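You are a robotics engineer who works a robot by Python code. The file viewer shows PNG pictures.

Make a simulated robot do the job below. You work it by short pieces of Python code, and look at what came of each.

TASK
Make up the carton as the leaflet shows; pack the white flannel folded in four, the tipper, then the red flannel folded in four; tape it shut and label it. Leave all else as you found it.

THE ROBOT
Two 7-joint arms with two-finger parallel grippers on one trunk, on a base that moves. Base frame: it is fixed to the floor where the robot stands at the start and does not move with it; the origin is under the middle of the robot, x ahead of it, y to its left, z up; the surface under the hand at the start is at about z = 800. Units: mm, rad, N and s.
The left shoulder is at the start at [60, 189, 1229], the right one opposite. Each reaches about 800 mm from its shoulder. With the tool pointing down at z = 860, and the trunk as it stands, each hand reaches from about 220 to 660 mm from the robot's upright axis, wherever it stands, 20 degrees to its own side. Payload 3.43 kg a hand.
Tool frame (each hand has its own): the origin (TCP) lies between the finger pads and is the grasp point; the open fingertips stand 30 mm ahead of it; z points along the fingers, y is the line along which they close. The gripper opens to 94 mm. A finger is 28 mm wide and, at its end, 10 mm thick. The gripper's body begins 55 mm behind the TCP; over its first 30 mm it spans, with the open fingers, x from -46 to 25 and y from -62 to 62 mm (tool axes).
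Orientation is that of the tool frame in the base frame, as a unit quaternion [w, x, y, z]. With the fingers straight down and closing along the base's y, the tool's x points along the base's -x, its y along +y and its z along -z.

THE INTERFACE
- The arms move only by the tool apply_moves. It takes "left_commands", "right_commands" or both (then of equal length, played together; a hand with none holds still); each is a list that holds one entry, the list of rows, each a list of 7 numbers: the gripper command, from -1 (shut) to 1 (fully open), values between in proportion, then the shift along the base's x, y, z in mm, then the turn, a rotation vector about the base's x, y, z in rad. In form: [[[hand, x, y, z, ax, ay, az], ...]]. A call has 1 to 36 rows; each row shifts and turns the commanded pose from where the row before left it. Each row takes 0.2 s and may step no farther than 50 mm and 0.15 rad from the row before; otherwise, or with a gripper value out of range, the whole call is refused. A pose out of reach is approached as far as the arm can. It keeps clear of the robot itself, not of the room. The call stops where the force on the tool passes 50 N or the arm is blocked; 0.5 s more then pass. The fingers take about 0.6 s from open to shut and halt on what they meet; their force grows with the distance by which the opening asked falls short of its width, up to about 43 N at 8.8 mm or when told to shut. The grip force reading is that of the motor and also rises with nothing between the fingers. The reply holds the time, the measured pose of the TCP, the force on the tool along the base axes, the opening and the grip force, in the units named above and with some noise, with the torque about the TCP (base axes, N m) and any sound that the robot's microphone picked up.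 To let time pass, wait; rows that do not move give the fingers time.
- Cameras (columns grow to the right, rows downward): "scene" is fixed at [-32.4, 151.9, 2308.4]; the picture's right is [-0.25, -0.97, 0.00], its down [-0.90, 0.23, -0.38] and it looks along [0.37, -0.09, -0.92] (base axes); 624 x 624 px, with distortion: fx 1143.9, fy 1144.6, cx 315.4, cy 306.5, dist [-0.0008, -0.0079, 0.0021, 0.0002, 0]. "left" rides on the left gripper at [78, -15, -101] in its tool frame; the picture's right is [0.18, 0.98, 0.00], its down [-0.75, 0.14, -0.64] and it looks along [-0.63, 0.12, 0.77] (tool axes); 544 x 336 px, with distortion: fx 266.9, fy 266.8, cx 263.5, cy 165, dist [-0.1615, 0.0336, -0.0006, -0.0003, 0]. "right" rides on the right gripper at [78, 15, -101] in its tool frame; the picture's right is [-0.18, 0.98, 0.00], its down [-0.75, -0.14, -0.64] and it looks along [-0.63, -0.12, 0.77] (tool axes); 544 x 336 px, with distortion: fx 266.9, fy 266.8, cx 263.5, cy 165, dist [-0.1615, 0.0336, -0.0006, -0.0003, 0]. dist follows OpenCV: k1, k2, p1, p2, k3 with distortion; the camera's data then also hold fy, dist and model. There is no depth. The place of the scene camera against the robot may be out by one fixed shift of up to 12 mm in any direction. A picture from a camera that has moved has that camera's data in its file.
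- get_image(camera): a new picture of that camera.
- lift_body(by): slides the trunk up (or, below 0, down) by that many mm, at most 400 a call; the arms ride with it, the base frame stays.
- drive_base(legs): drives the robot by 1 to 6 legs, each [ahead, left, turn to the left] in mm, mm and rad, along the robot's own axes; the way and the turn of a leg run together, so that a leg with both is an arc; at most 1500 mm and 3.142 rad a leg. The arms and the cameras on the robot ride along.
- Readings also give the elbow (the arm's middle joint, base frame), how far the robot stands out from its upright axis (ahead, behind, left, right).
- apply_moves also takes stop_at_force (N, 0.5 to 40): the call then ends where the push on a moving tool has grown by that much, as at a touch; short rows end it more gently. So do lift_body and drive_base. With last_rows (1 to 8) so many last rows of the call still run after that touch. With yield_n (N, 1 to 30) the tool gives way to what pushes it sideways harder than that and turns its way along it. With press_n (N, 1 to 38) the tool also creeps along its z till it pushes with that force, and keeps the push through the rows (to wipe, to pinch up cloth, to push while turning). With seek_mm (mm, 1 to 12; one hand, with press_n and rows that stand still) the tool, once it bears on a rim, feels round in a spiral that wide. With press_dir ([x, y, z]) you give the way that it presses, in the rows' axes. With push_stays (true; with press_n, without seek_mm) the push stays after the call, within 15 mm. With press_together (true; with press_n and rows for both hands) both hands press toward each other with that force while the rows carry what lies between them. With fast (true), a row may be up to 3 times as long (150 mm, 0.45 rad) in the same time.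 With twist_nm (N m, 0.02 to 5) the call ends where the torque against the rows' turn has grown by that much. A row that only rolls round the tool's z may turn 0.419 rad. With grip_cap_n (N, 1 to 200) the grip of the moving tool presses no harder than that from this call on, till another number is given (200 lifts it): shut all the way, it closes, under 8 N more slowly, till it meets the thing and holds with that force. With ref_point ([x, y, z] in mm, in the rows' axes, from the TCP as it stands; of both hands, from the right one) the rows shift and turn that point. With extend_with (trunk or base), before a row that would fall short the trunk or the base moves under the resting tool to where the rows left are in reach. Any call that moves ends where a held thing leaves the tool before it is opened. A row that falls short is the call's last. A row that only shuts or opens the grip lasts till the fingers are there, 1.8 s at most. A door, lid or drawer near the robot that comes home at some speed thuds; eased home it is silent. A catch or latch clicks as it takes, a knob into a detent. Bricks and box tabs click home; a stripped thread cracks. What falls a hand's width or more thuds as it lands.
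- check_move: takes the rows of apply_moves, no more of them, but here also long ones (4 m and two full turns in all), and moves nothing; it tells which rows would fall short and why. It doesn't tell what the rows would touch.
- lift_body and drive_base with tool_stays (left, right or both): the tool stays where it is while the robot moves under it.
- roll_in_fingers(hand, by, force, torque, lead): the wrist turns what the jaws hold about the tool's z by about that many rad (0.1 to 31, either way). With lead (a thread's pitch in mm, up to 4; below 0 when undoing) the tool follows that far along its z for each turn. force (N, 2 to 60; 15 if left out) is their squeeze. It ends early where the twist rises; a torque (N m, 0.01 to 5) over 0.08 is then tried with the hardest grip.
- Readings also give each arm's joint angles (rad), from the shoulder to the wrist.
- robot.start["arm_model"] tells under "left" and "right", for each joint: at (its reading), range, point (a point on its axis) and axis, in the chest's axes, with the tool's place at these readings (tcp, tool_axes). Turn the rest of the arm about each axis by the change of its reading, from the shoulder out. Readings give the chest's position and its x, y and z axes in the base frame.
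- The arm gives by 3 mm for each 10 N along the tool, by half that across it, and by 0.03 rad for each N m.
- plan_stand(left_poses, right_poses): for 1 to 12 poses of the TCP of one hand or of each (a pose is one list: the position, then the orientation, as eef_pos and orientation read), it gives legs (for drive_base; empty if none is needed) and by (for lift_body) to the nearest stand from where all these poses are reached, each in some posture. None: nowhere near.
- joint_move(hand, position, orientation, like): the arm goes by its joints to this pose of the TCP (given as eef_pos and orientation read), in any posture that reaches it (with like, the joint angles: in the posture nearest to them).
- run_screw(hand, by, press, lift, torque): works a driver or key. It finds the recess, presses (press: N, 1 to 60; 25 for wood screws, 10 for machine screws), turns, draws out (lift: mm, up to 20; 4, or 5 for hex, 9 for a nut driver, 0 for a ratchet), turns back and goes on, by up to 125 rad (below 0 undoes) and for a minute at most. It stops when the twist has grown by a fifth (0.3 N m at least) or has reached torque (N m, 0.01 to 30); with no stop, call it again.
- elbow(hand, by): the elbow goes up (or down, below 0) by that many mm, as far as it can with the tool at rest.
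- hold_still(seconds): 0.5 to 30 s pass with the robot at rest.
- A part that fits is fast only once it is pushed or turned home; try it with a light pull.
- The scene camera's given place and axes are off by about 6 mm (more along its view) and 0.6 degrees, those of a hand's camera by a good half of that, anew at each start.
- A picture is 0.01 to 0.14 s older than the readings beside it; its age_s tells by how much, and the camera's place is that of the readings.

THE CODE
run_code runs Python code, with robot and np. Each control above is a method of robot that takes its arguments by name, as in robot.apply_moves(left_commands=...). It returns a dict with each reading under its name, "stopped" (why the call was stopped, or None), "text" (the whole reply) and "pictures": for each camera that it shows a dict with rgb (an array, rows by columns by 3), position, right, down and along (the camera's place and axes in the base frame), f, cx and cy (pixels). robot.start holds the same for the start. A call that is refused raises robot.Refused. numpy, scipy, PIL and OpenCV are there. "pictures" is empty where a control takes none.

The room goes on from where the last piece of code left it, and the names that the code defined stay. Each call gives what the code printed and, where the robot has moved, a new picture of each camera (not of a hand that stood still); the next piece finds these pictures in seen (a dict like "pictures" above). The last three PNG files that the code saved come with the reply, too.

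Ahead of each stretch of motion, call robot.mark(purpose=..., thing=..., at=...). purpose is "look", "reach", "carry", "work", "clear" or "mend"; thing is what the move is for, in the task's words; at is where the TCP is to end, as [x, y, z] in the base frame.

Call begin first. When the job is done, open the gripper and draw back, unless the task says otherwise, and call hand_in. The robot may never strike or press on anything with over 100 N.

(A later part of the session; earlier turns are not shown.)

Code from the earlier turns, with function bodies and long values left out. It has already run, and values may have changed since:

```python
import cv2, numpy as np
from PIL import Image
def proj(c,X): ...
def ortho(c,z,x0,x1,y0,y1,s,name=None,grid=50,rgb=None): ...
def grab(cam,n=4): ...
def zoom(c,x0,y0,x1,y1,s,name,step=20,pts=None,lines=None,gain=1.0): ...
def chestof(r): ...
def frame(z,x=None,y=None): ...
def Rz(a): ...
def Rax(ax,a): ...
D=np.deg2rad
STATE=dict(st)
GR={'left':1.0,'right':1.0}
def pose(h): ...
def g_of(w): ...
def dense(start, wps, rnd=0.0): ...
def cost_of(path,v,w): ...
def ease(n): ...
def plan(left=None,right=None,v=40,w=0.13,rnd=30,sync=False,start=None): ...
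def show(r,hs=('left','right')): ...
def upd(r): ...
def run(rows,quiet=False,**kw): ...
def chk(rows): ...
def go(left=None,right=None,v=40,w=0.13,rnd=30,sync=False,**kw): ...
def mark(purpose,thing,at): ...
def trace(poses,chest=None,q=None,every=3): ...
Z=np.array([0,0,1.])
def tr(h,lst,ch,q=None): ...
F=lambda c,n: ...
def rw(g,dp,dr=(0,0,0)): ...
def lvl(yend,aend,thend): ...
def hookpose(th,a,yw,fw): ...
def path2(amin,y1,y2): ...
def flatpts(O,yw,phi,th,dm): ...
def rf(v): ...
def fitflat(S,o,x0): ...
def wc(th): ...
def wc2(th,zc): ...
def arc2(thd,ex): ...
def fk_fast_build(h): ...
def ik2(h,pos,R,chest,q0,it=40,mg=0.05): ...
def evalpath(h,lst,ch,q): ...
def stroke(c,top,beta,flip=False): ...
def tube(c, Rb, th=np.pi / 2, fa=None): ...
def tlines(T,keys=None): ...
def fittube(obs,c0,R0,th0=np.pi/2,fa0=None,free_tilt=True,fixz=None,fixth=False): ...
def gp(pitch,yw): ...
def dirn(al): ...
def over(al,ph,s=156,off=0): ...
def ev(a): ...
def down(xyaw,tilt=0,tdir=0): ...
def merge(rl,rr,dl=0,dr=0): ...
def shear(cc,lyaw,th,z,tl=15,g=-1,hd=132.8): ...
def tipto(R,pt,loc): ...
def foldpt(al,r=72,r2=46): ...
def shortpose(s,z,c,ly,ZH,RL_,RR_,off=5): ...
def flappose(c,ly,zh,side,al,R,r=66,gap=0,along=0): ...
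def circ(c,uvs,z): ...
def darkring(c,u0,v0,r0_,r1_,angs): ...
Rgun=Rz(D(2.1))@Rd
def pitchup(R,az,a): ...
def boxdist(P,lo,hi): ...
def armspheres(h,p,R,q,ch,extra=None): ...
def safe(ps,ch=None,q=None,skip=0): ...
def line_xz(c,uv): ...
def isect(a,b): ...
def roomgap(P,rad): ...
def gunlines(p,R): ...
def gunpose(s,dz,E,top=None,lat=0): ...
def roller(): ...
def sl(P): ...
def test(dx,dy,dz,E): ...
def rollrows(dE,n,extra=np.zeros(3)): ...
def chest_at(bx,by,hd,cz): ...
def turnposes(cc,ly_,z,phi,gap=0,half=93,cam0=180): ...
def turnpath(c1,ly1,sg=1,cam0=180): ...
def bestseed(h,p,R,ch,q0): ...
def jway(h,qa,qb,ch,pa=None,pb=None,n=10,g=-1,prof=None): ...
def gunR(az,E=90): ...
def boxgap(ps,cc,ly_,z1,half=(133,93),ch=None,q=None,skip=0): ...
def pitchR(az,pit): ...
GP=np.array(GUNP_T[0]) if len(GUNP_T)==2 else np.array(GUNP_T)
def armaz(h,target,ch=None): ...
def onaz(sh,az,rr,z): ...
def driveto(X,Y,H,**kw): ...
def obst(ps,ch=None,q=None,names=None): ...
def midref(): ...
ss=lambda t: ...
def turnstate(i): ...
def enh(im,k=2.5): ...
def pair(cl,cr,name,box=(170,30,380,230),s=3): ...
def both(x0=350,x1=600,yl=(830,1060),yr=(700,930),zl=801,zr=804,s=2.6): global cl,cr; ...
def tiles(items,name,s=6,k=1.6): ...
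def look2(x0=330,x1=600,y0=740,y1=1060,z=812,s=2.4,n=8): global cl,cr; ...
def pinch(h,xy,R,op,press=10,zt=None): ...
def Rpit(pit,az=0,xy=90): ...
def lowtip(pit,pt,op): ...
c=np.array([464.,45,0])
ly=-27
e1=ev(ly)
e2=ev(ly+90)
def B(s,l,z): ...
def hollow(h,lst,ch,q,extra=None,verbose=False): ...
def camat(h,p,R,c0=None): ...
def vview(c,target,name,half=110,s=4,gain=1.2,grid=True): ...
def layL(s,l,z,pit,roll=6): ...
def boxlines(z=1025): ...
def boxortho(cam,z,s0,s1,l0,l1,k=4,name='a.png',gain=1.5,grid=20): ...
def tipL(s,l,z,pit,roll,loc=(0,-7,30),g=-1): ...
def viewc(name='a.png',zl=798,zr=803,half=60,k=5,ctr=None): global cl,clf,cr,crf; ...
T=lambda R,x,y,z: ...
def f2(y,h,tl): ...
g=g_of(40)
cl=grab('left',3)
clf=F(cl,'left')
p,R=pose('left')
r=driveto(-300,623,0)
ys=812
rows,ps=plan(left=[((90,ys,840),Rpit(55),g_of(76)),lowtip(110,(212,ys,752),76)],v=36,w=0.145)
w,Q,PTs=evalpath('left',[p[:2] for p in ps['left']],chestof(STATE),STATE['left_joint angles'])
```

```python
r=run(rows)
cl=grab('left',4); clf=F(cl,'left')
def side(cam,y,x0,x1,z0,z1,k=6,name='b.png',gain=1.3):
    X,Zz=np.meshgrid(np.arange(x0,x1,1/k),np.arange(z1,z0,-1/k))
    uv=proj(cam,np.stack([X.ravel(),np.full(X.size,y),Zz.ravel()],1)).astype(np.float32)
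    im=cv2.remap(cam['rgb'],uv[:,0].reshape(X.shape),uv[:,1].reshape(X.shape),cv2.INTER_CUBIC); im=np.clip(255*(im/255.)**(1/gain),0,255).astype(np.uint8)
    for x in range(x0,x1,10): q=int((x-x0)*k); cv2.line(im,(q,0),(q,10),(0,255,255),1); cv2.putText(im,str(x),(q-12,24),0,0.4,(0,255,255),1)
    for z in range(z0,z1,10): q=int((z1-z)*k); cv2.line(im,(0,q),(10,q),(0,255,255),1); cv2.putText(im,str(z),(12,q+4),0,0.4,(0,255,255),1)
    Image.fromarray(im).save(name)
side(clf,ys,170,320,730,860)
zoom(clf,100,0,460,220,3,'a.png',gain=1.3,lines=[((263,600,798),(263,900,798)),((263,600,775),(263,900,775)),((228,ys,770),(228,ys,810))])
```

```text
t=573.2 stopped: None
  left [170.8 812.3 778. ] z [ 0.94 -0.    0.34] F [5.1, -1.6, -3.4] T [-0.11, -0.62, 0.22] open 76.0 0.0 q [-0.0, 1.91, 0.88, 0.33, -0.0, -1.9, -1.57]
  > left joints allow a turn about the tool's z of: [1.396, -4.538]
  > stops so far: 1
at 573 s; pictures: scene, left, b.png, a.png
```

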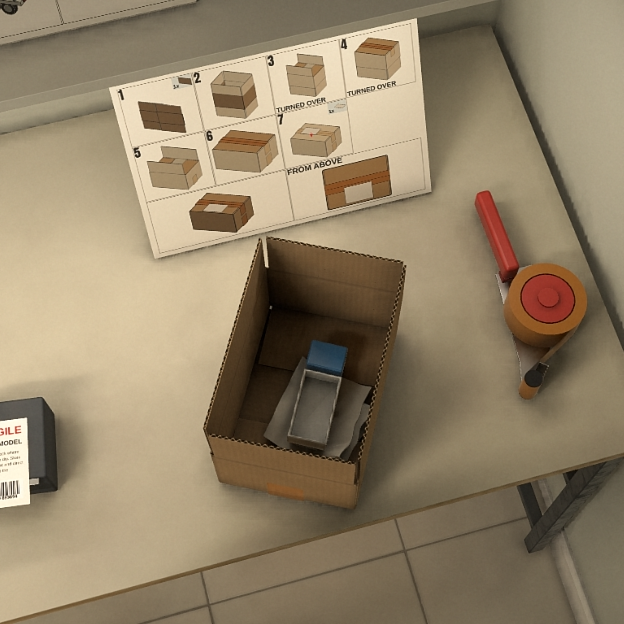

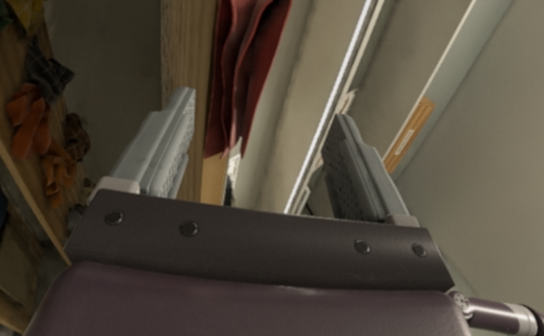

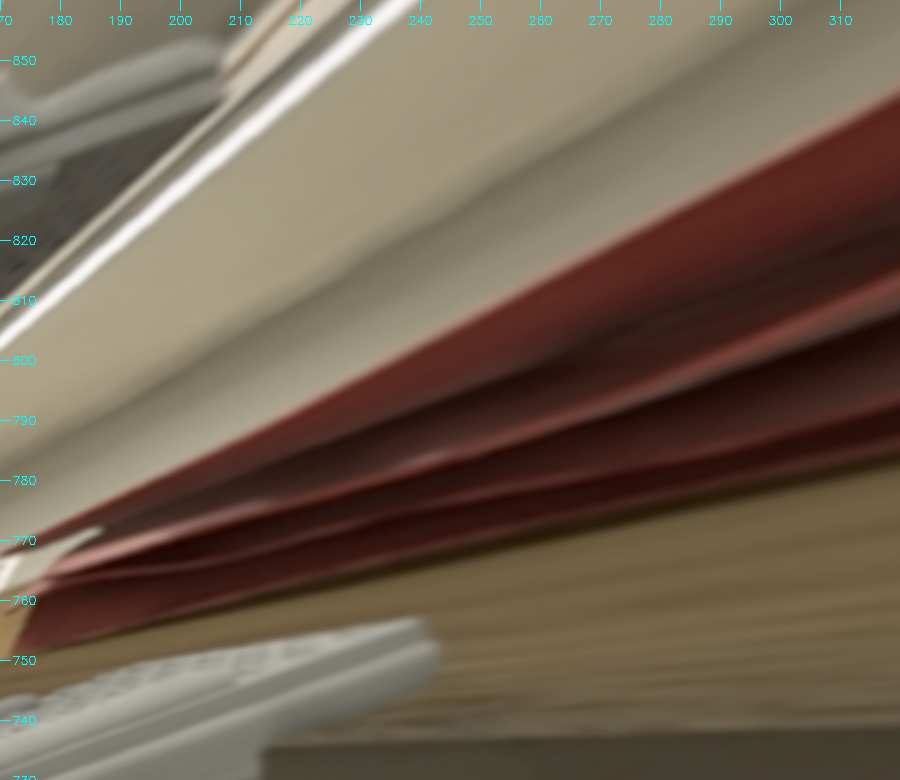

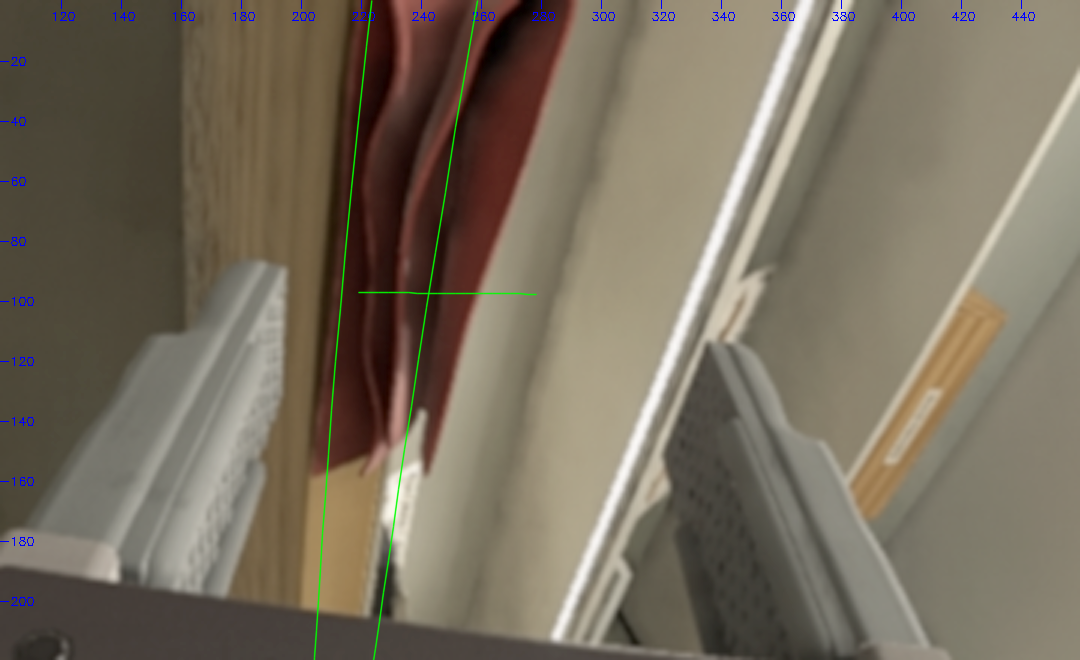

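```python
r=upd(robot.hold_still(seconds=0.5)); print(r['left_force'],r['left_torque'])
rows,ps=plan(left=[lowtip(110,(253,ys,750),76),lowtip(110,(256,ys,782),76)],v=12,rnd=4); ck=chk(rows)
if 'short' not in ck['text'] and np.linalg.norm(r['left_force'])<4:
    r=run(rows); cl=grab('left',4); clf=F(cl,'left'); zoom(clf,100,0,460,220,3,'a.png',gain=1.3,lines=[((263,600,795),(263,900,795))])
```

```text
[5.3, -1.8, -3.2] [-0.13, -0.62, 0.25]
7 rows: every row is in reach
at 574 s; pictures: scene
```

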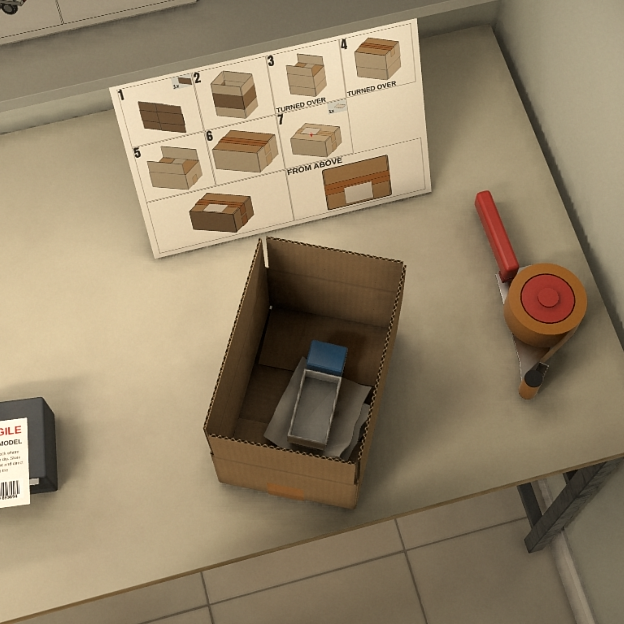

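```python
r=run(rows); cl=grab('left',4); clf=F(cl,'left'); zoom(clf,100,0,460,220,3,'a.png',gain=1.4,lines=[((263,600,795),(263,900,795))])
```

```text
t=575.5 stopped: None
  left [214.9 811.7 806.8] z [0.94 0.   0.35] F [5.4, -1.5, -3.5] T [-0.1, -0.66, 0.22] open 76.0 0.1 q [-0.01, 1.78, 0.9, 0.38, 0.01, -1.83, -1.58]
  > left joints allow a turn about the tool's z of: [1.396, -4.538]
  > stops so far: 1
at 576 s; pictures: scene, left, a.png
```

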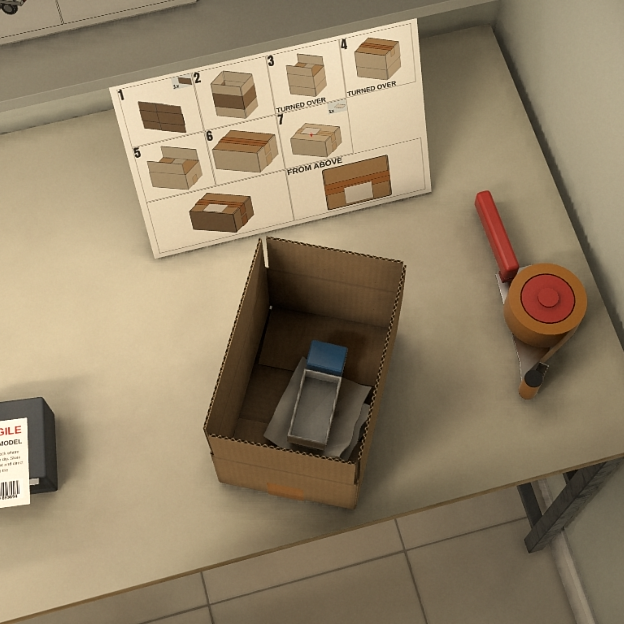

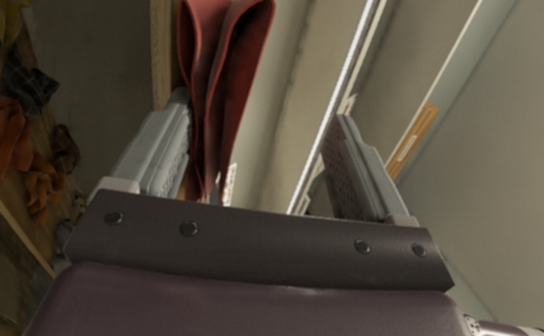

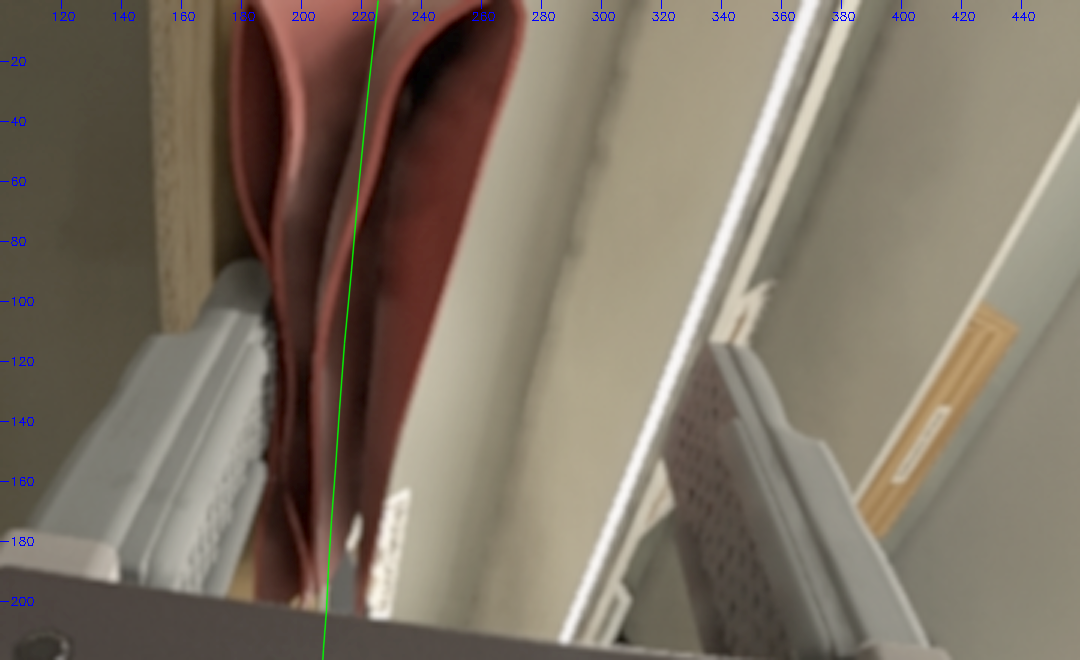

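```python
rows,ps=plan(left=[lowtip(106,(257,ys,789),58),lowtip(102,(258.5,ys,793),38),lowtip(100,(259.5,ys,795),22)],v=8,w=0.05,rnd=0); ck=chk(rows)
r=run(rows); cl=grab('left',3); zoom(cl,160,0,400,220,4,'a.png',gain=1.4)
```

```text
5 rows: every row is in reach
t=576.9 stopped: None
  left [228.6 811.7 800.6] z [0.98 0.   0.18] F [4.7, -2.0, -3.3] T [-0.09, -0.51, 0.29] open 22.0 0.1 q [-0.01, 1.6, 0.99, 0.5, 0.01, -1.7, -1.57]
  > left joints allow a turn about the tool's z of: [1.396, -4.538]
  > stops so far: 1
at 577 s; pictures: scene, left, a.png
```

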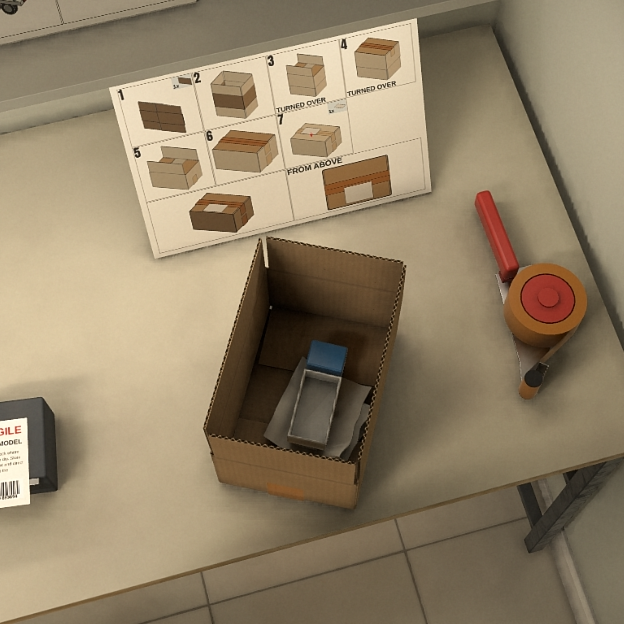

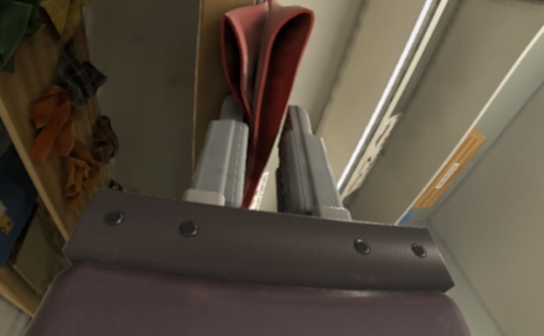

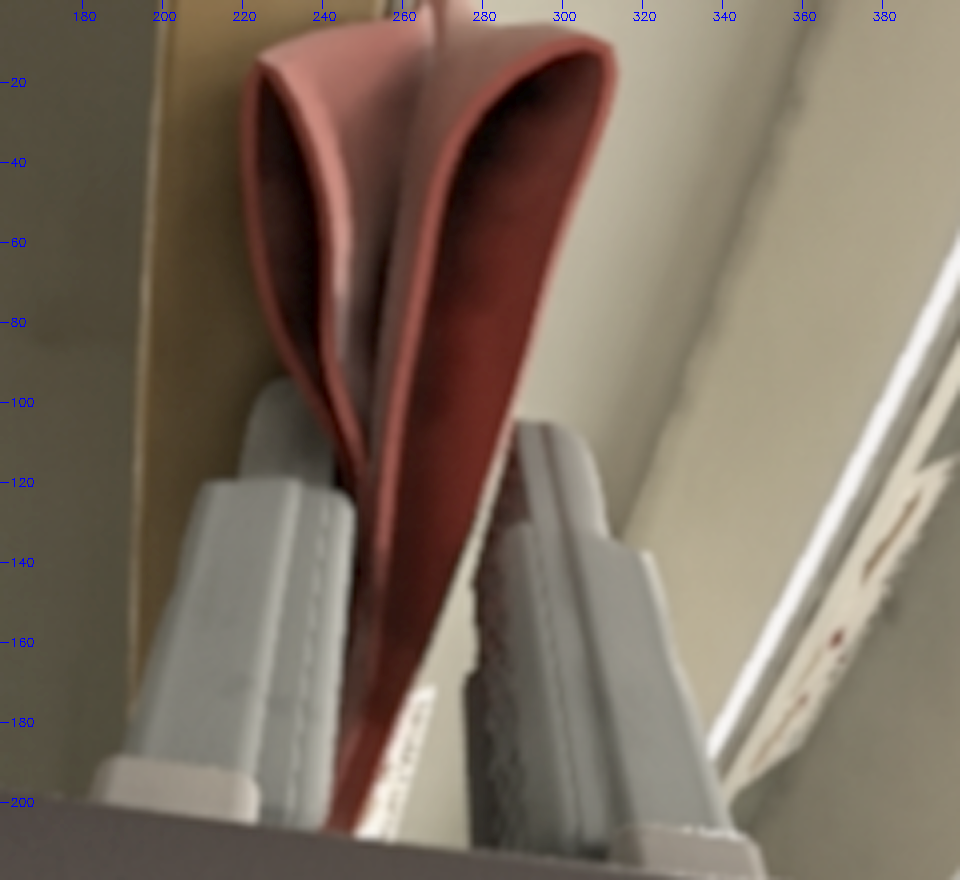

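```python
r=run({'left':[rw(-1,[0,0,0])]*2})
mark('carry','red flannel',(312,812,990))
wp=[(T(Rpit(pt),x,ys,z),Rpit(pt),-1) for pt,x,z in[(92,262,830),(68,285,872),(40,310,920),(24,325,962)]]
rows,ps=plan(left=wp,v=24,w=0.13,rnd=15); safe(ps); ck=chk(rows)
if 'short' not in ck['text'] and r['left_opening']>4:
    r=run(rows); cl=grab('left',3); zoom(cl,130,0,400,220,4,'a.png',gain=1.3)
```

```text
t=577.6 stopped: None
  left [228.4 811.9 800.6] z [0.98 0.   0.18] F [4.6, -1.8, -3.2] T [-0.08, -0.5, 0.27] open 6.2 43.1 q [-0.01, 1.6, 0.99, 0.5, 0.01, -1.7, -1.57]
  > left joints allow a turn about the tool's z of: [1.396, -4.538]
  > stops so far: 1
gaps {('left', 'table'): (14, 0)}
12 rows: every row is in reach
t=580.7 stopped: None
  left [312.6 812.  989.4] z [ 0.41 -0.   -0.91] F [0.5, -0.4, -0.4] T [0.03, 0.02, 0.03] open 6.0 42.4 q [-0.0, 0.66, 0.48, 1.27, -0.0, 0.3, -1.56]
  > left joints allow a turn about the tool's z of: [1.396, -4.538]
  > stops so far: 1
at 581 s; pictures: scene, left, a.png
```

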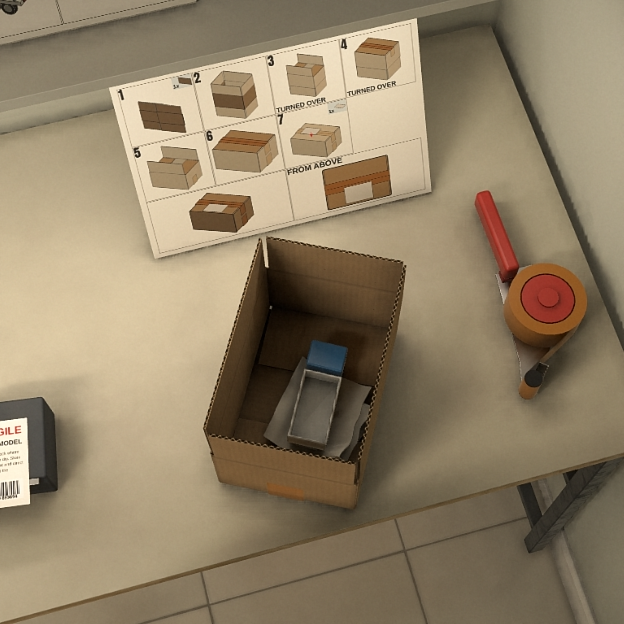

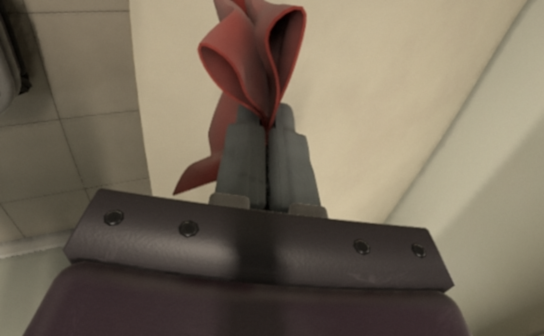

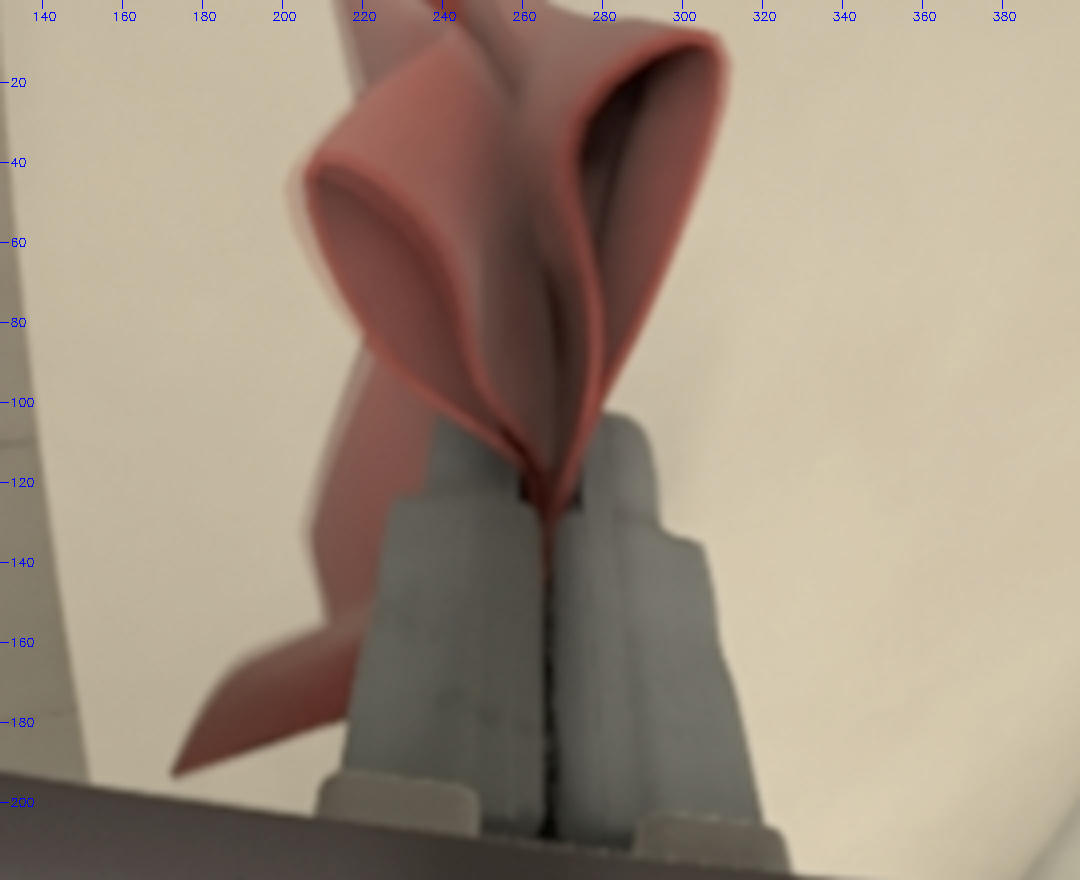

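```python
bx,by,_=STATE['robot x, y, heading']
mark('carry','red flannel',(445,205,1172))
r=go(left=[((bx+440,by+185,1110),Rpit(22),-1)],v=32,quiet=True)
r=upd(robot.lift_body(by=62)); r=driveto(10,20,0); show(r)
```

```text
base [15.6, 17.1, 0.007] chest [18.3, 17.9, 1255.3]
t=589.0 stopped: None
  left [ 455.9  207.  1172.1] z [ 0.37  0.   -0.93] F [0.9, -0.5, -0.1] T [0.04, 0.11, 0.03] open 6.0 42.9 q [-0.01, -0.04, 0.52, 1.94, -0.01, 0.35, -1.55]
  right [ 421.9 -177.8 1122.3] z [ 0.14  0.01 -0.99] F [0.2, -0.5, 0.1] T [0.08, 0.04, 0.02] open 30.0 0.1 q [0.04, 0.2, 0.3, 2.07, 0.03, 0.43, -1.2]
  > stops so far: 1
at 589 s; pictures: scene, right, left
```

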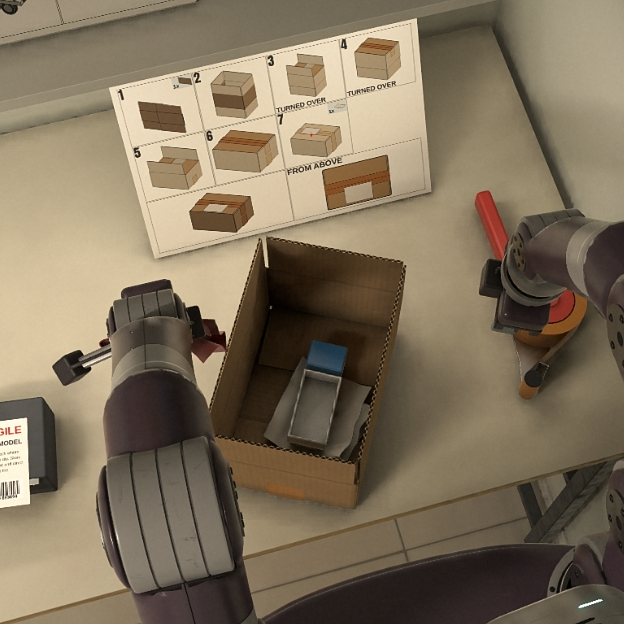

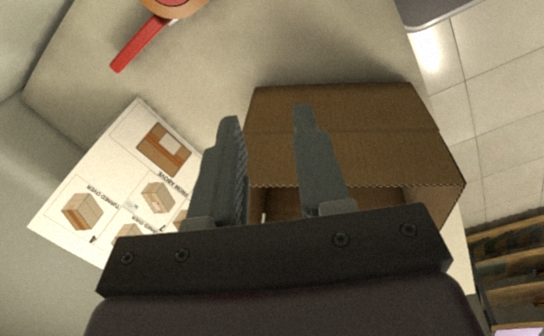

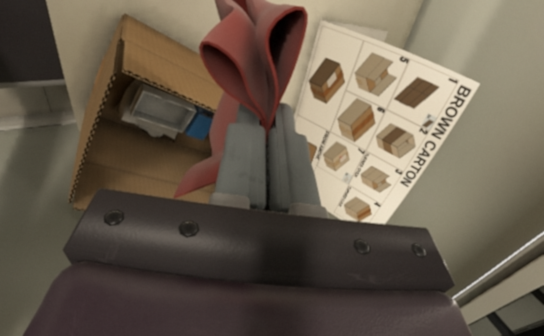

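```python
mark('carry','red flannel',layL(-26,-14,868,18,3)[0])
wp=[layL(58,-8,1145,20,3),layL(82,-13,1040,22,3),layL(84,-14,955,23,3),layL(52,-14,942,22,3)]
rows,ps=plan(left=wp,v=30,rnd=20); print(hollow('left',ps['left'],chestof(STATE),STATE['left_joint angles'])[0]); safe(ps); ck=chk(rows)
if 'short' not in ck['text']:
    r=run(rows); cl=grab('left',3); zoom(cl,100,0,460,220,3,'a.png',gain=1.3)
```

```text
{'near': (75, 14, 15), 'far': (30, 12, 23), 'left': (41, 14, 26), 'right': (20, 14, 15)}
gaps {'arms': (101, 12)}
15 rows: every row is in reach
t=592.8 stopped: None
  left [492.5  12.2 970.1] z [ 0.36 -0.12 -0.93] F [0.9, 0.0, -0.8] T [-0.02, 0.1, 0.0] open 6.0 42.6 q [-0.47, 0.45, 0.97, 1.26, -0.59, 0.08, -1.02]
  > left joints allow a turn about the tool's z of: [4.189, -4.538]
  > stops so far: 1
at 593 s; pictures: scene, left, a.png
```

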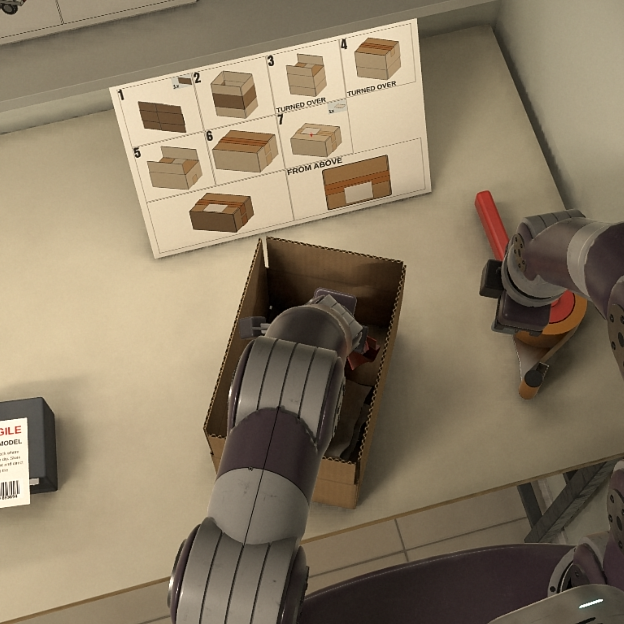

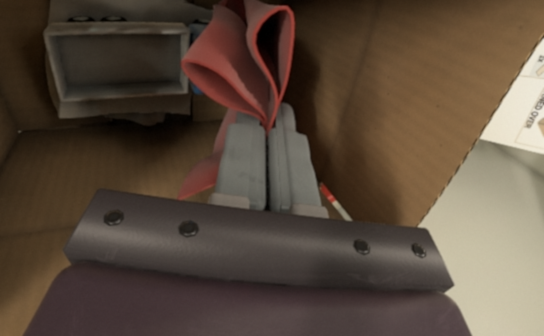

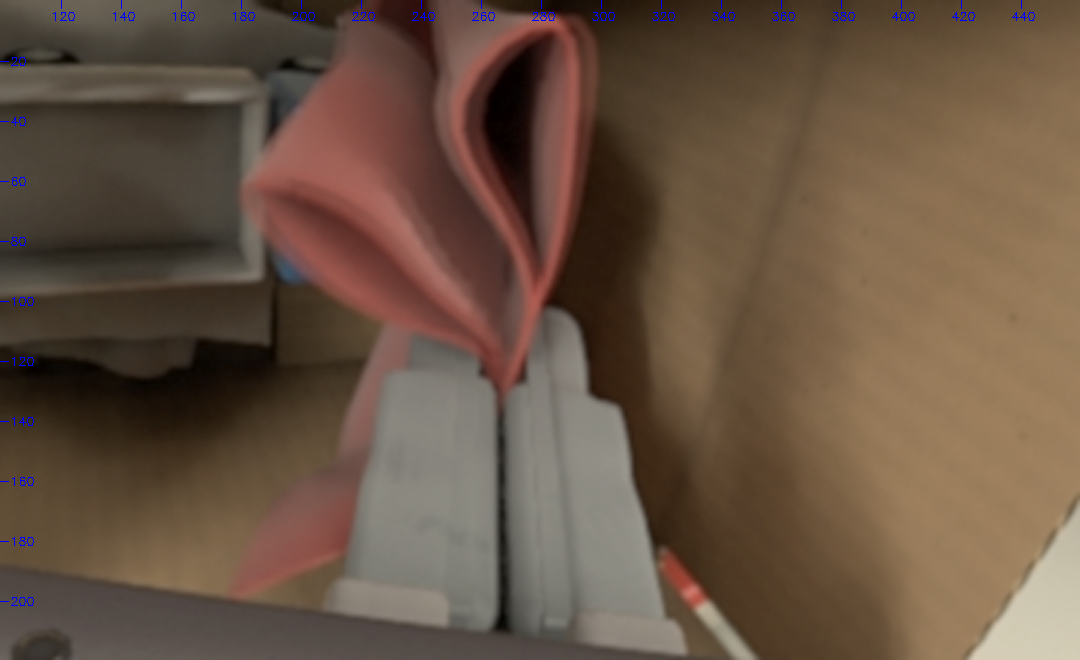

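```python
wp=[layL(16,-14,922,21,2),layL(-10,-14,898,20,2),layL(-28,-14,876,18,2)]
rows,ps=plan(left=wp,v=14,rnd=12); print(hollow('left',ps['left'],chestof(STATE),STATE['left_joint angles'])[0]); ck=chk(rows)
if 'short' not in ck['text']:
    r=run(rows); cl=grab('left',3); zoom(cl,100,0,460,220,3,'a.png',gain=1.3)
```

```text
{'near': (1, 8, 19), 'far': (54, 0, 16), 'left': (2, 6, 26), 'right': (19, 0, 15)}
9 rows: every row is in reach
t=598.0 stopped: None
  left [423.6  49.1 904.7] z [ 0.29 -0.12 -0.95] F [0.6, 0.2, 0.1] T [-0.04, 0.09, 0.0] open 6.0 43.1 q [-0.44, 0.3, 1.46, 1.05, -0.67, 0.02, -0.95]
  > left joints allow a turn about the tool's z of: [4.189, -4.538]
  > stops so far: 1
at 598 s; pictures: scene, left, a.png
```

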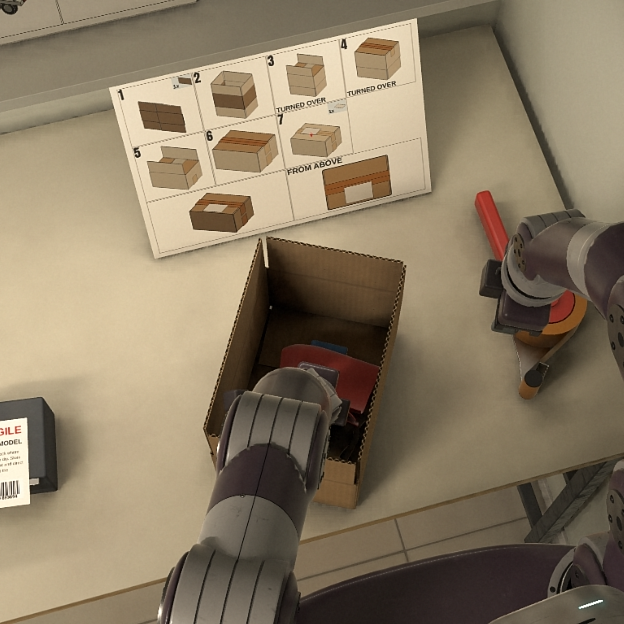

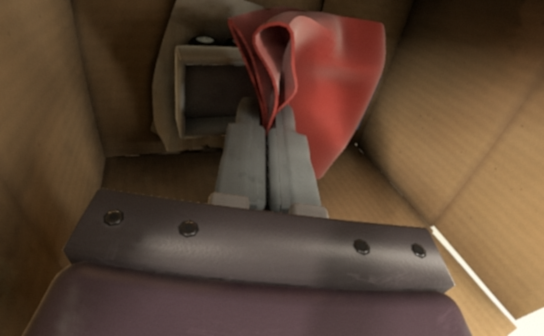

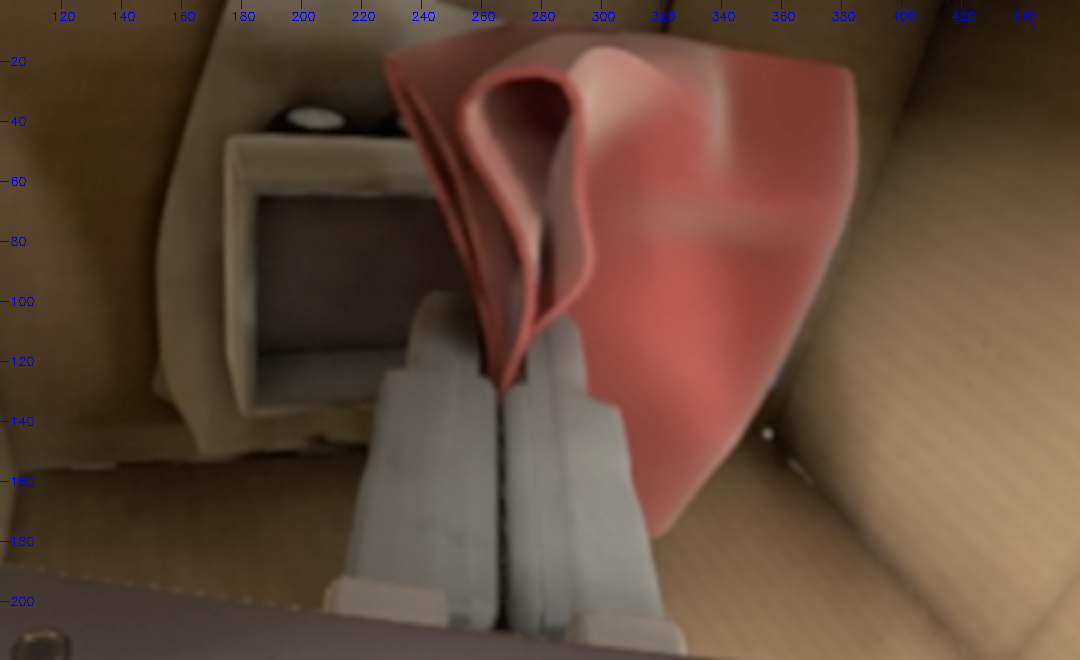

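```python
g=g_of(28); mark('clear','red flannel',B(-40,-12,980))
wp=[layL(-46,-14,874,10,2)[:2]+(g,),layL(-70,-14,873,0,2)[:2]+(g,),layL(-70,-13,900,0,2)[:2]+(g,),layL(-40,-10,960,6,3)[:2]+(g,)]
rows,ps=plan(left=wp,v=14,w=0.09,rnd=8,start={'left':(*pose('left'),g)}); print(hollow('left',ps['left'],chestof(STATE),STATE['left_joint angles'])[0])
rows={'left':[rw(g,[0,0,0])]*2+rows['left']}; ck=chk(rows)
if 'short' not in ck['text']:
    r=run(rows); cl=grab('left',3); zoom(cl,100,0,460,220,3,'a.png',gain=1.3)
```

```text
{'near': (-8, 4, 14), 'far': (114, 10, 16), 'left': (2, 4, 26), 'right': (20, 2, 17)}
13 rows: every row is in reach
t=601.9 stopped: None
  left [420.9  53.8 990.1] z [ 0.11  0.   -0.99] F [1.0, 0.4, -0.2] T [-0.07, 0.14, 0.0] open 28.0 0.1 q [-0.46, 0.61, 0.39, 1.84, -0.26, 0.2, -1.34]
  > left joints allow a turn about the tool's z of: [1.745, -4.363]
  > stops so far: 1
at 602 s; pictures: scene, left, a.png
```

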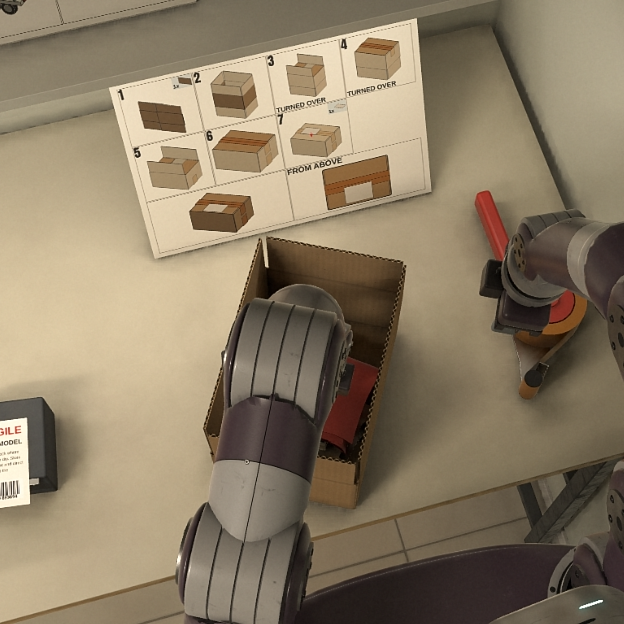

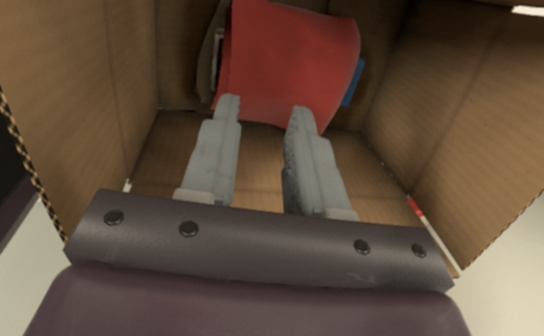

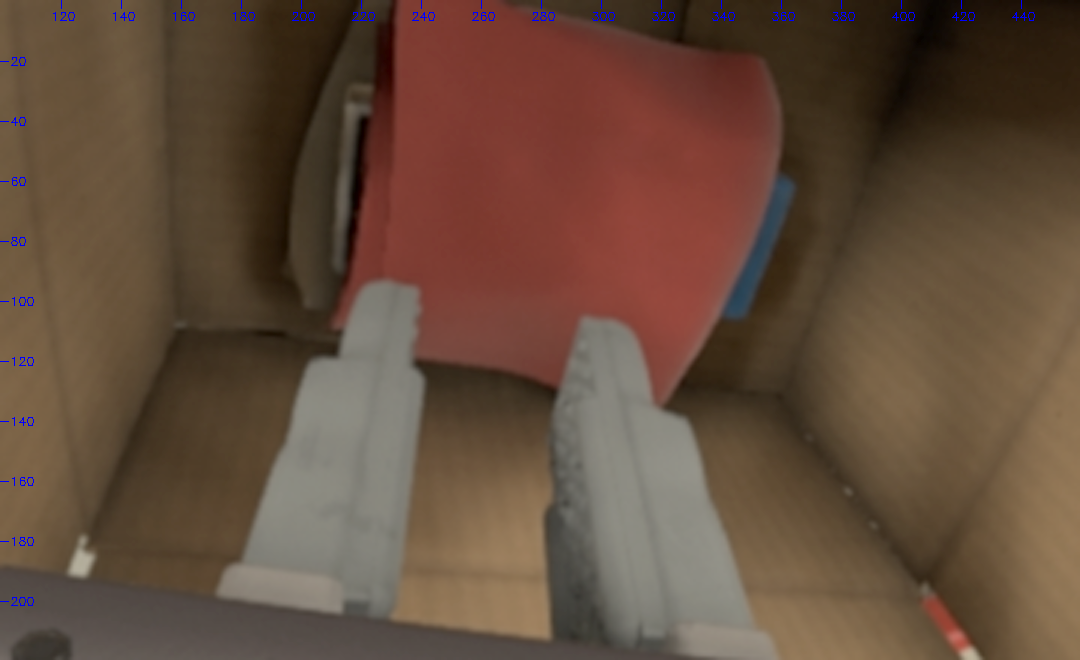

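```python
from scipy.spatial import cKDTree
OFF={'left':np.array([-5,-2,-4.]),'right':np.array([2.5,5,4.])}
def Bh(h,s,l,z): o=OFF[h]; return B(s+o[0],l+o[1],z+o[2])
def toB(h,P): return (np.atleast_2d(P)-c)@Rz(D(ly))-OFF[h]
def grid3(x,y,z,d=7):
    f=lambda a:np.linspace(a[0],a[1],max(2,int(abs(a[1]-a[0])/d)+1)); return np.stack(np.meshgrid(f(x),f(y),f(z)),-1).reshape(-1,3)
def cloud(h,op):
    o=op/2; P=[]
    for sg in(1,-1):
        P+=[grid3((-14,14),(sg*o,sg*(o+10)),(10,29),5),grid3((-14,14),(sg*o,sg*(o+14)),(-25,10)),grid3((-14,14),(sg*o,sg*(o+18)),(-55,-25))]
    w=max(45,o+15); P.append(grid3((-46,25),(-w,w),(-85,-55),9))
    for z in np.arange(-90,-250,-15): P.append(np.array([[44*np.cos(a),44*np.sin(a),z] for a in np.linspace(0,6.28,20)]))
    yy=-15 if h=='left' else 15; P.append(grid3((72,101),(yy-14,yy+14),(-135,-98),9)); P.append(grid3((40,75),(yy-8,yy+8),(-125,-110),9))
    return np.vstack(P)
FLAP={'near':(np.array([-1,0,0.]),128.5,933.5,86.5),'far':(np.array([1,0,0.]),128.5,933.5,86.5),'left':(np.array([0,1,0.]),88.5,936.5,127),'right':(np.array([0,-1,0.]),88.5,936.5,127)}
def flapframe(k,al):
    nn,off,zh,hw=FLAP[k]; a=D(al); dv=Z*np.cos(a)-nn*np.sin(a); no=nn*np.cos(a)+Z*np.sin(a); ax=np.array([0,1,0.]) if nn[0] else np.array([1,0,0.])
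    return nn*off+Z*zh,dv,no,ax,hw
def flapgap(P,k,al):
    h0,dv,no,ax,hw=flapframe(k,al); Q=np.stack([(P-h0)@dv,(P-h0)@no,(P-h0)@ax],1)
    return boxdist(Q,np.array([0,-1.5,-hw]),np.array([89.7,1.5,hw])).min()
def fpose(h,k,al,R,r,along,gap=0,op=0):
    h0,dv,no,ax,hw=flapframe(k,al); Rb=Rz(D(-ly))@R
    tp=np.array([[x,y,z] for x,z in((-12,30),(12,30),(-14,28),(14,28)) for y in(-op/2-8.5,op/2+8.5)]); tc=Rb@np.array([0,0,30.])
    m=((tp@Rb.T-tc)@no).min(); q=h0+r*dv+along*ax+(1.5+gap-m)*no-tc
    return (Bh(h,*q),R,g_of(op) if op else -1)
def Rb_(xy,pit=0,roll=0): return Rax(e1,D(roll))@Rax(e2,-D(pit))@down(ly+xy)
def handgaps(ps,flaps={},skip={}):
    n=len(next(iter(ps.values()))); out={}
    for i in range(n):
        C={}
        for h in('left','right'):
            p,R,g_=ps[h][i] if h in ps else (*pose(h),GR[h]); C[h]=toB(h,p+cloud(h,(g_+1)*47)@R.T)
        d=cKDTree(C['left']).query(C['right'])[0].min()
        if d<out.get('hands',(1e9,))[0]: out['hands']=(round(d),i)
        for k,al in flaps.items():
            for h in ps:
                if k in skip.get(h,()): continue
                d=flapgap(C[h],k,al)
                if d<out.get((h,k),(40,))[0]: out[(h,k)]=(round(d),i)
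    print('handgaps',out); return out
RLn=Rb_(180,26,0); RRn=Rb_(-90,0,7)
# reach to the outside of both short flaps
wl=[(pose('left')[0]+[-8,4,85],Rb_(110,10,0),-1),(Bh('left',-160,22,1085),RLn,-1),fpose('left','near',0,RLn,66,25,6)]
wr=[(Bh('right',150,-60,1085),RRn,-1),fpose('right','far',0,RRn,68,-40,9)]
rows,ps=plan(left=wl,right=wr,v=36,rnd=20); handgaps(ps,{k:0 for k in FLAP}); safe(ps); chk(rows)
print([toB('left',p[0]+30*p[1][:,2])[0].round(0).tolist() for p in ps['left']])
AL=[10,22,34,46,58,70,82,94]
fl=[fpose('left','near',a,RLn,66-14*a/94,25) for a in AL]; fr=[fpose('right','far',a,RRn,68,-40) for a in AL]
st={'left':wl[-1],'right':wr[-1]}
rows2,ps2=plan(left=fl,right=fr,v=12,sync=True,start=st); handgaps(ps2,{'left':0,'right':0})
hold=(tipto(RRn,Bh('right',0,-40,931),[0,0,30]),RRn,1)
rows3,ps3=plan(right=[hold],v=10,start={'right':fr[-1]}); ps3['left']=[fl[-1]]*len(ps3['right']); handgaps(ps3,{'left':0,'right':0})
for h,lst in(('left',ps['left']+ps2['left']),('right',ps['right']+ps2['right']+ps3['right'])):
    w,Q,_=evalpath(h,[p[:2] for p in lst],chestof(STATE),STATE[h+'_joint angles']); print(h,round(w,1),'J5',Q[::3,4].round(1),'J6',Q[::3,5].round(2))
print(toB('right',fr[-1][0]+30*RRn[:,2]),toB('left',fl[-1][0]+30*RLn[:,2]))
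```

```text
handgaps {'hands': (111, 2), ('left', 'near'): (5, 13), ('right', 'right'): (28, 12), ('right', 'far'): (3, 14)}
gaps {('left', 'ik'): (-5, 14), ('right', 'shelf'): (63, 14), 'arms': (99, 2)}
15 rows: every row is in reach
[[-36.0, -9.0, 981.0], [-38.0, -9.0, 1010.0], [-41.0, -9.0, 1037.0], [-49.0, -8.0, 1048.0], [-59.0, -5.0, 1051.0], [-70.0, -2.0, 1052.0], [-80.0, 1.0, 1052.0], [-91.0, 4.0, 1053.0], [-102.0, 7.0, 1054.0], [-112.0, 11.0, 1055.0], [-123.0, 14.0, 1056.0], [-134.0, 18.0, 1056.0], [-145.0, 22.0, 1049.0], [-147.0, 24.0, 1015.0], [-148.0, 25.0, 1000.0]]
handgaps {'hands': (88, 11), ('right', 'right'): (11, 11), ('left', 'left'): (17, 11)}
handgaps {'hands': (11, 7), ('left', 'left'): (17, 7), ('right', 'right'): (11, 7)}
left 4.9 J5 [-0.2  0.1  0.7  1.2  2.6  2.6  2.7  2.7  2.7] J6 [0.21 0.23 0.13 0.13 0.25 0.32 0.27 0.26 0.26]
right 0.2 J5 [0.  0.1 0.1 0.1 0.1 0.1 0.2 0.2 0.2 0.2 0.3 0.3] J6 [0.44 0.53 0.63 0.75 0.77 0.71 0.62 0.52 0.43 0.39 0.33 0.28]
[[ 60.418 -40.    932.3  ]] [[-76.103  25.    937.354]]
at 602 s; pictures: scene
```

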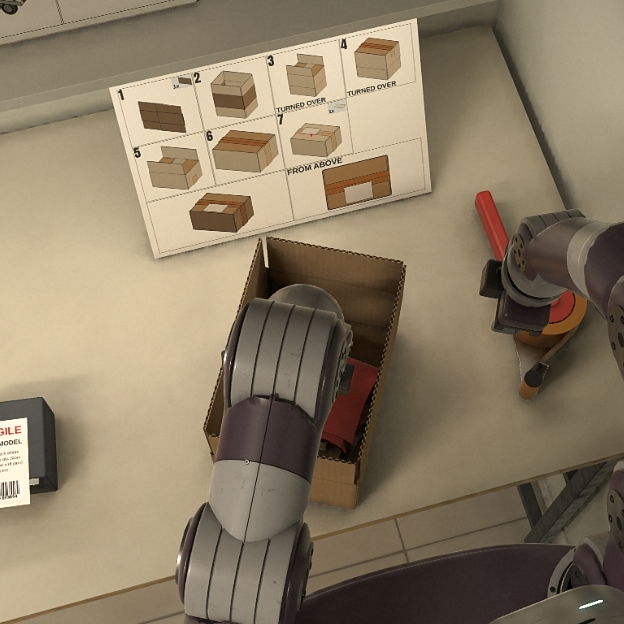

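```python
def cloud(h,op):
    o=op/2; P=[]
    for sg in(1,-1):
        P+=[grid3((-14,14),(sg*o,sg*(o+10)),(10,29),5),grid3((-14,14),(sg*o,sg*(o+14)),(-25,10)),grid3((-16,16),(sg*o,sg*(o+17)),(-70,-25))]
    P.append(grid3((-46,25),(-45,45),(-85,-55),9))
    for z in np.arange(-90,-250,-15): P.append(np.array([[44*np.cos(a),44*np.sin(a),z] for a in np.linspace(0,6.28,20)]))
    yy=-15 if h=='left' else 15; P.append(grid3((72,101),(yy-14,yy+14),(-135,-98),9)); P.append(grid3((40,75),(yy-8,yy+8),(-125,-110),9))
    return np.vstack(P)
RLn=Rb_(180,17,0); RLl2=Rb_(180,17,-8); RRl2=Rb_(-90,0,20)
fl=[fpose('left','near',a,RLn,66-16*a/94,28) for a in [0]+AL]; fr=[fpose('right','far',a,RRn,68,-40) for a in [0]+AL]
ll=[fpose('left','left',a,RLl2,66-12*a/90,-78) for a in (0,20,40,60,80,90)]; rl=[fpose('right','right',a,RRl2,62,38,op=94) for a in (0,20,40,60,80,90)]
hold=(tipto(RRn,Bh('right',0,-40,931),[0,0,30]),RRn,1)
qL=np.array(STATE['left_joint angles']); qR=np.array(STATE['right_joint angles'])
for bx,by,hd,cz in[(15,17,0,1200),(0,40,10,1200),(-20,40,10,1200),(-30,20,15,1220),(-10,60,12,1180),(-40,60,6,1200)]:
    ch=chest_at(bx,by,hd,cz); print((bx,by,hd,cz))
    for h,lst,q in(('left',fl+ll,qL),('right',fr+[hold]+rl+[(GP+[0,0,80],Rgun),(GP,Rgun)],qR)):
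        e,q0=bestseed(h,*lst[0][:2],ch,[0,0.4,0.4,1.8,0,0.4,0])
        w,Q,_=evalpath(h,[p[:2] for p in lst],ch,q0); print('  ',h,round(w,1),'J5',Q[::2,4].round(1),'J6',Q[::2,5].round(2),Q[-1,5].round(2))
rows3,ps3=plan(right=[hold],v=10,start={'right':fr[-1]}); ps3['left']=[fl[-1]]*len(ps3['right']); handgaps(ps3,{'left':0,'right':0})
handgaps({'left':ll,'right':[hold]*len(ll)},{'right':0}); handgaps({'left':[ll[-1]]*len(rl),'right':rl})
```

```text
(15, 17, 0, 1200)
   left 0.1 J5 [-0.8 -0.8 -0.8 -0.7 -0.6 -2.  -1.4 -1. ] J6 [-0.12 -0.1  -0.1  -0.1  -0.11 -0.28 -0.24 -0.27] -0.27
   right 0.2 J5 [ 0.1  0.1  0.1  0.2  0.2  0.7  0.7  0.8 -0. ] J6 [0.84 0.78 0.69 0.59 0.52 0.44 0.43 0.37 0.86] 0.8
(0, 40, 10, 1200)
   left 0.3 J5 [0.4 0.4 0.3 0.4 0.5 0.5 0.6 0.7] J6 [0.15 0.16 0.15 0.13 0.11 0.51 0.41 0.35] 0.35
   right 0.3 J5 [ 0.1  0.1  0.2  0.2  0.2  0.8  0.7  0.8 -0. ] J6 [0.78 0.72 0.63 0.53 0.46 0.45 0.42 0.37 0.82] 0.76
(-20, 40, 10, 1200)
   left 0.3 J5 [0.4 0.4 0.3 0.4 0.5 0.5 0.6 0.7] J6 [0.16 0.18 0.18 0.15 0.13 0.49 0.4  0.34] 0.34
   right 0.3 J5 [ 0.1  0.1  0.2  0.2  0.2  0.7  0.7  0.8 -0. ] J6 [0.84 0.77 0.68 0.59 0.51 0.47 0.45 0.4  0.91] 0.87
(-30, 20, 15, 1220)
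   left 0.3 J5 [0.6 0.5 0.5 0.5 0.6 0.6 0.7 0.8] J6 [0.16 0.17 0.17 0.15 0.13 0.47 0.38 0.33] 0.33
   right 0.2 J5 [ 0.1  0.1  0.2  0.2  0.2  0.8  0.8  0.8 -0. ] J6 [0.79 0.72 0.63 0.54 0.46 0.43 0.41 0.36 0.85] 0.82
(-10, 60, 12, 1180)
   left 0.1 J5 [0.3 0.2 0.2 0.3 0.3 0.5 0.6 0.7] J6 [0.16 0.18 0.18 0.15 0.11 0.45 0.35 0.3 ] 0.3
   right 0.3 J5 [ 0.1  0.1  0.2  0.2  0.2  0.7  0.7  0.8 -0. ] J6 [0.84 0.78 0.69 0.59 0.51 0.52 0.49 0.42 0.9 ] 0.82
(-40, 60, 6, 1200)
   left 0.1 J5 [0.4 0.3 0.3 0.3 0.4 0.5 0.6 0.7] J6 [0.13 0.15 0.15 0.13 0.1  0.45 0.36 0.31] 0.31
   right 26.9 J5 [ 0.1  0.1  0.1  0.2  0.2  0.7  0.7  0.8 -0. ] J6 [0.91 0.84 0.74 0.64 0.56 0.49 0.48 0.42 0.91] 0.91
handgaps {'hands': (14, 7), ('left', 'left'): (14, 0), ('right', 'right'): (11, 7)}
handgaps {'hands': (17, 5), ('right', 'right'): (11, 5)}
handgaps {'hands': (54, 5)}
at 602 s; pictures: none, as the robot has not moved
```

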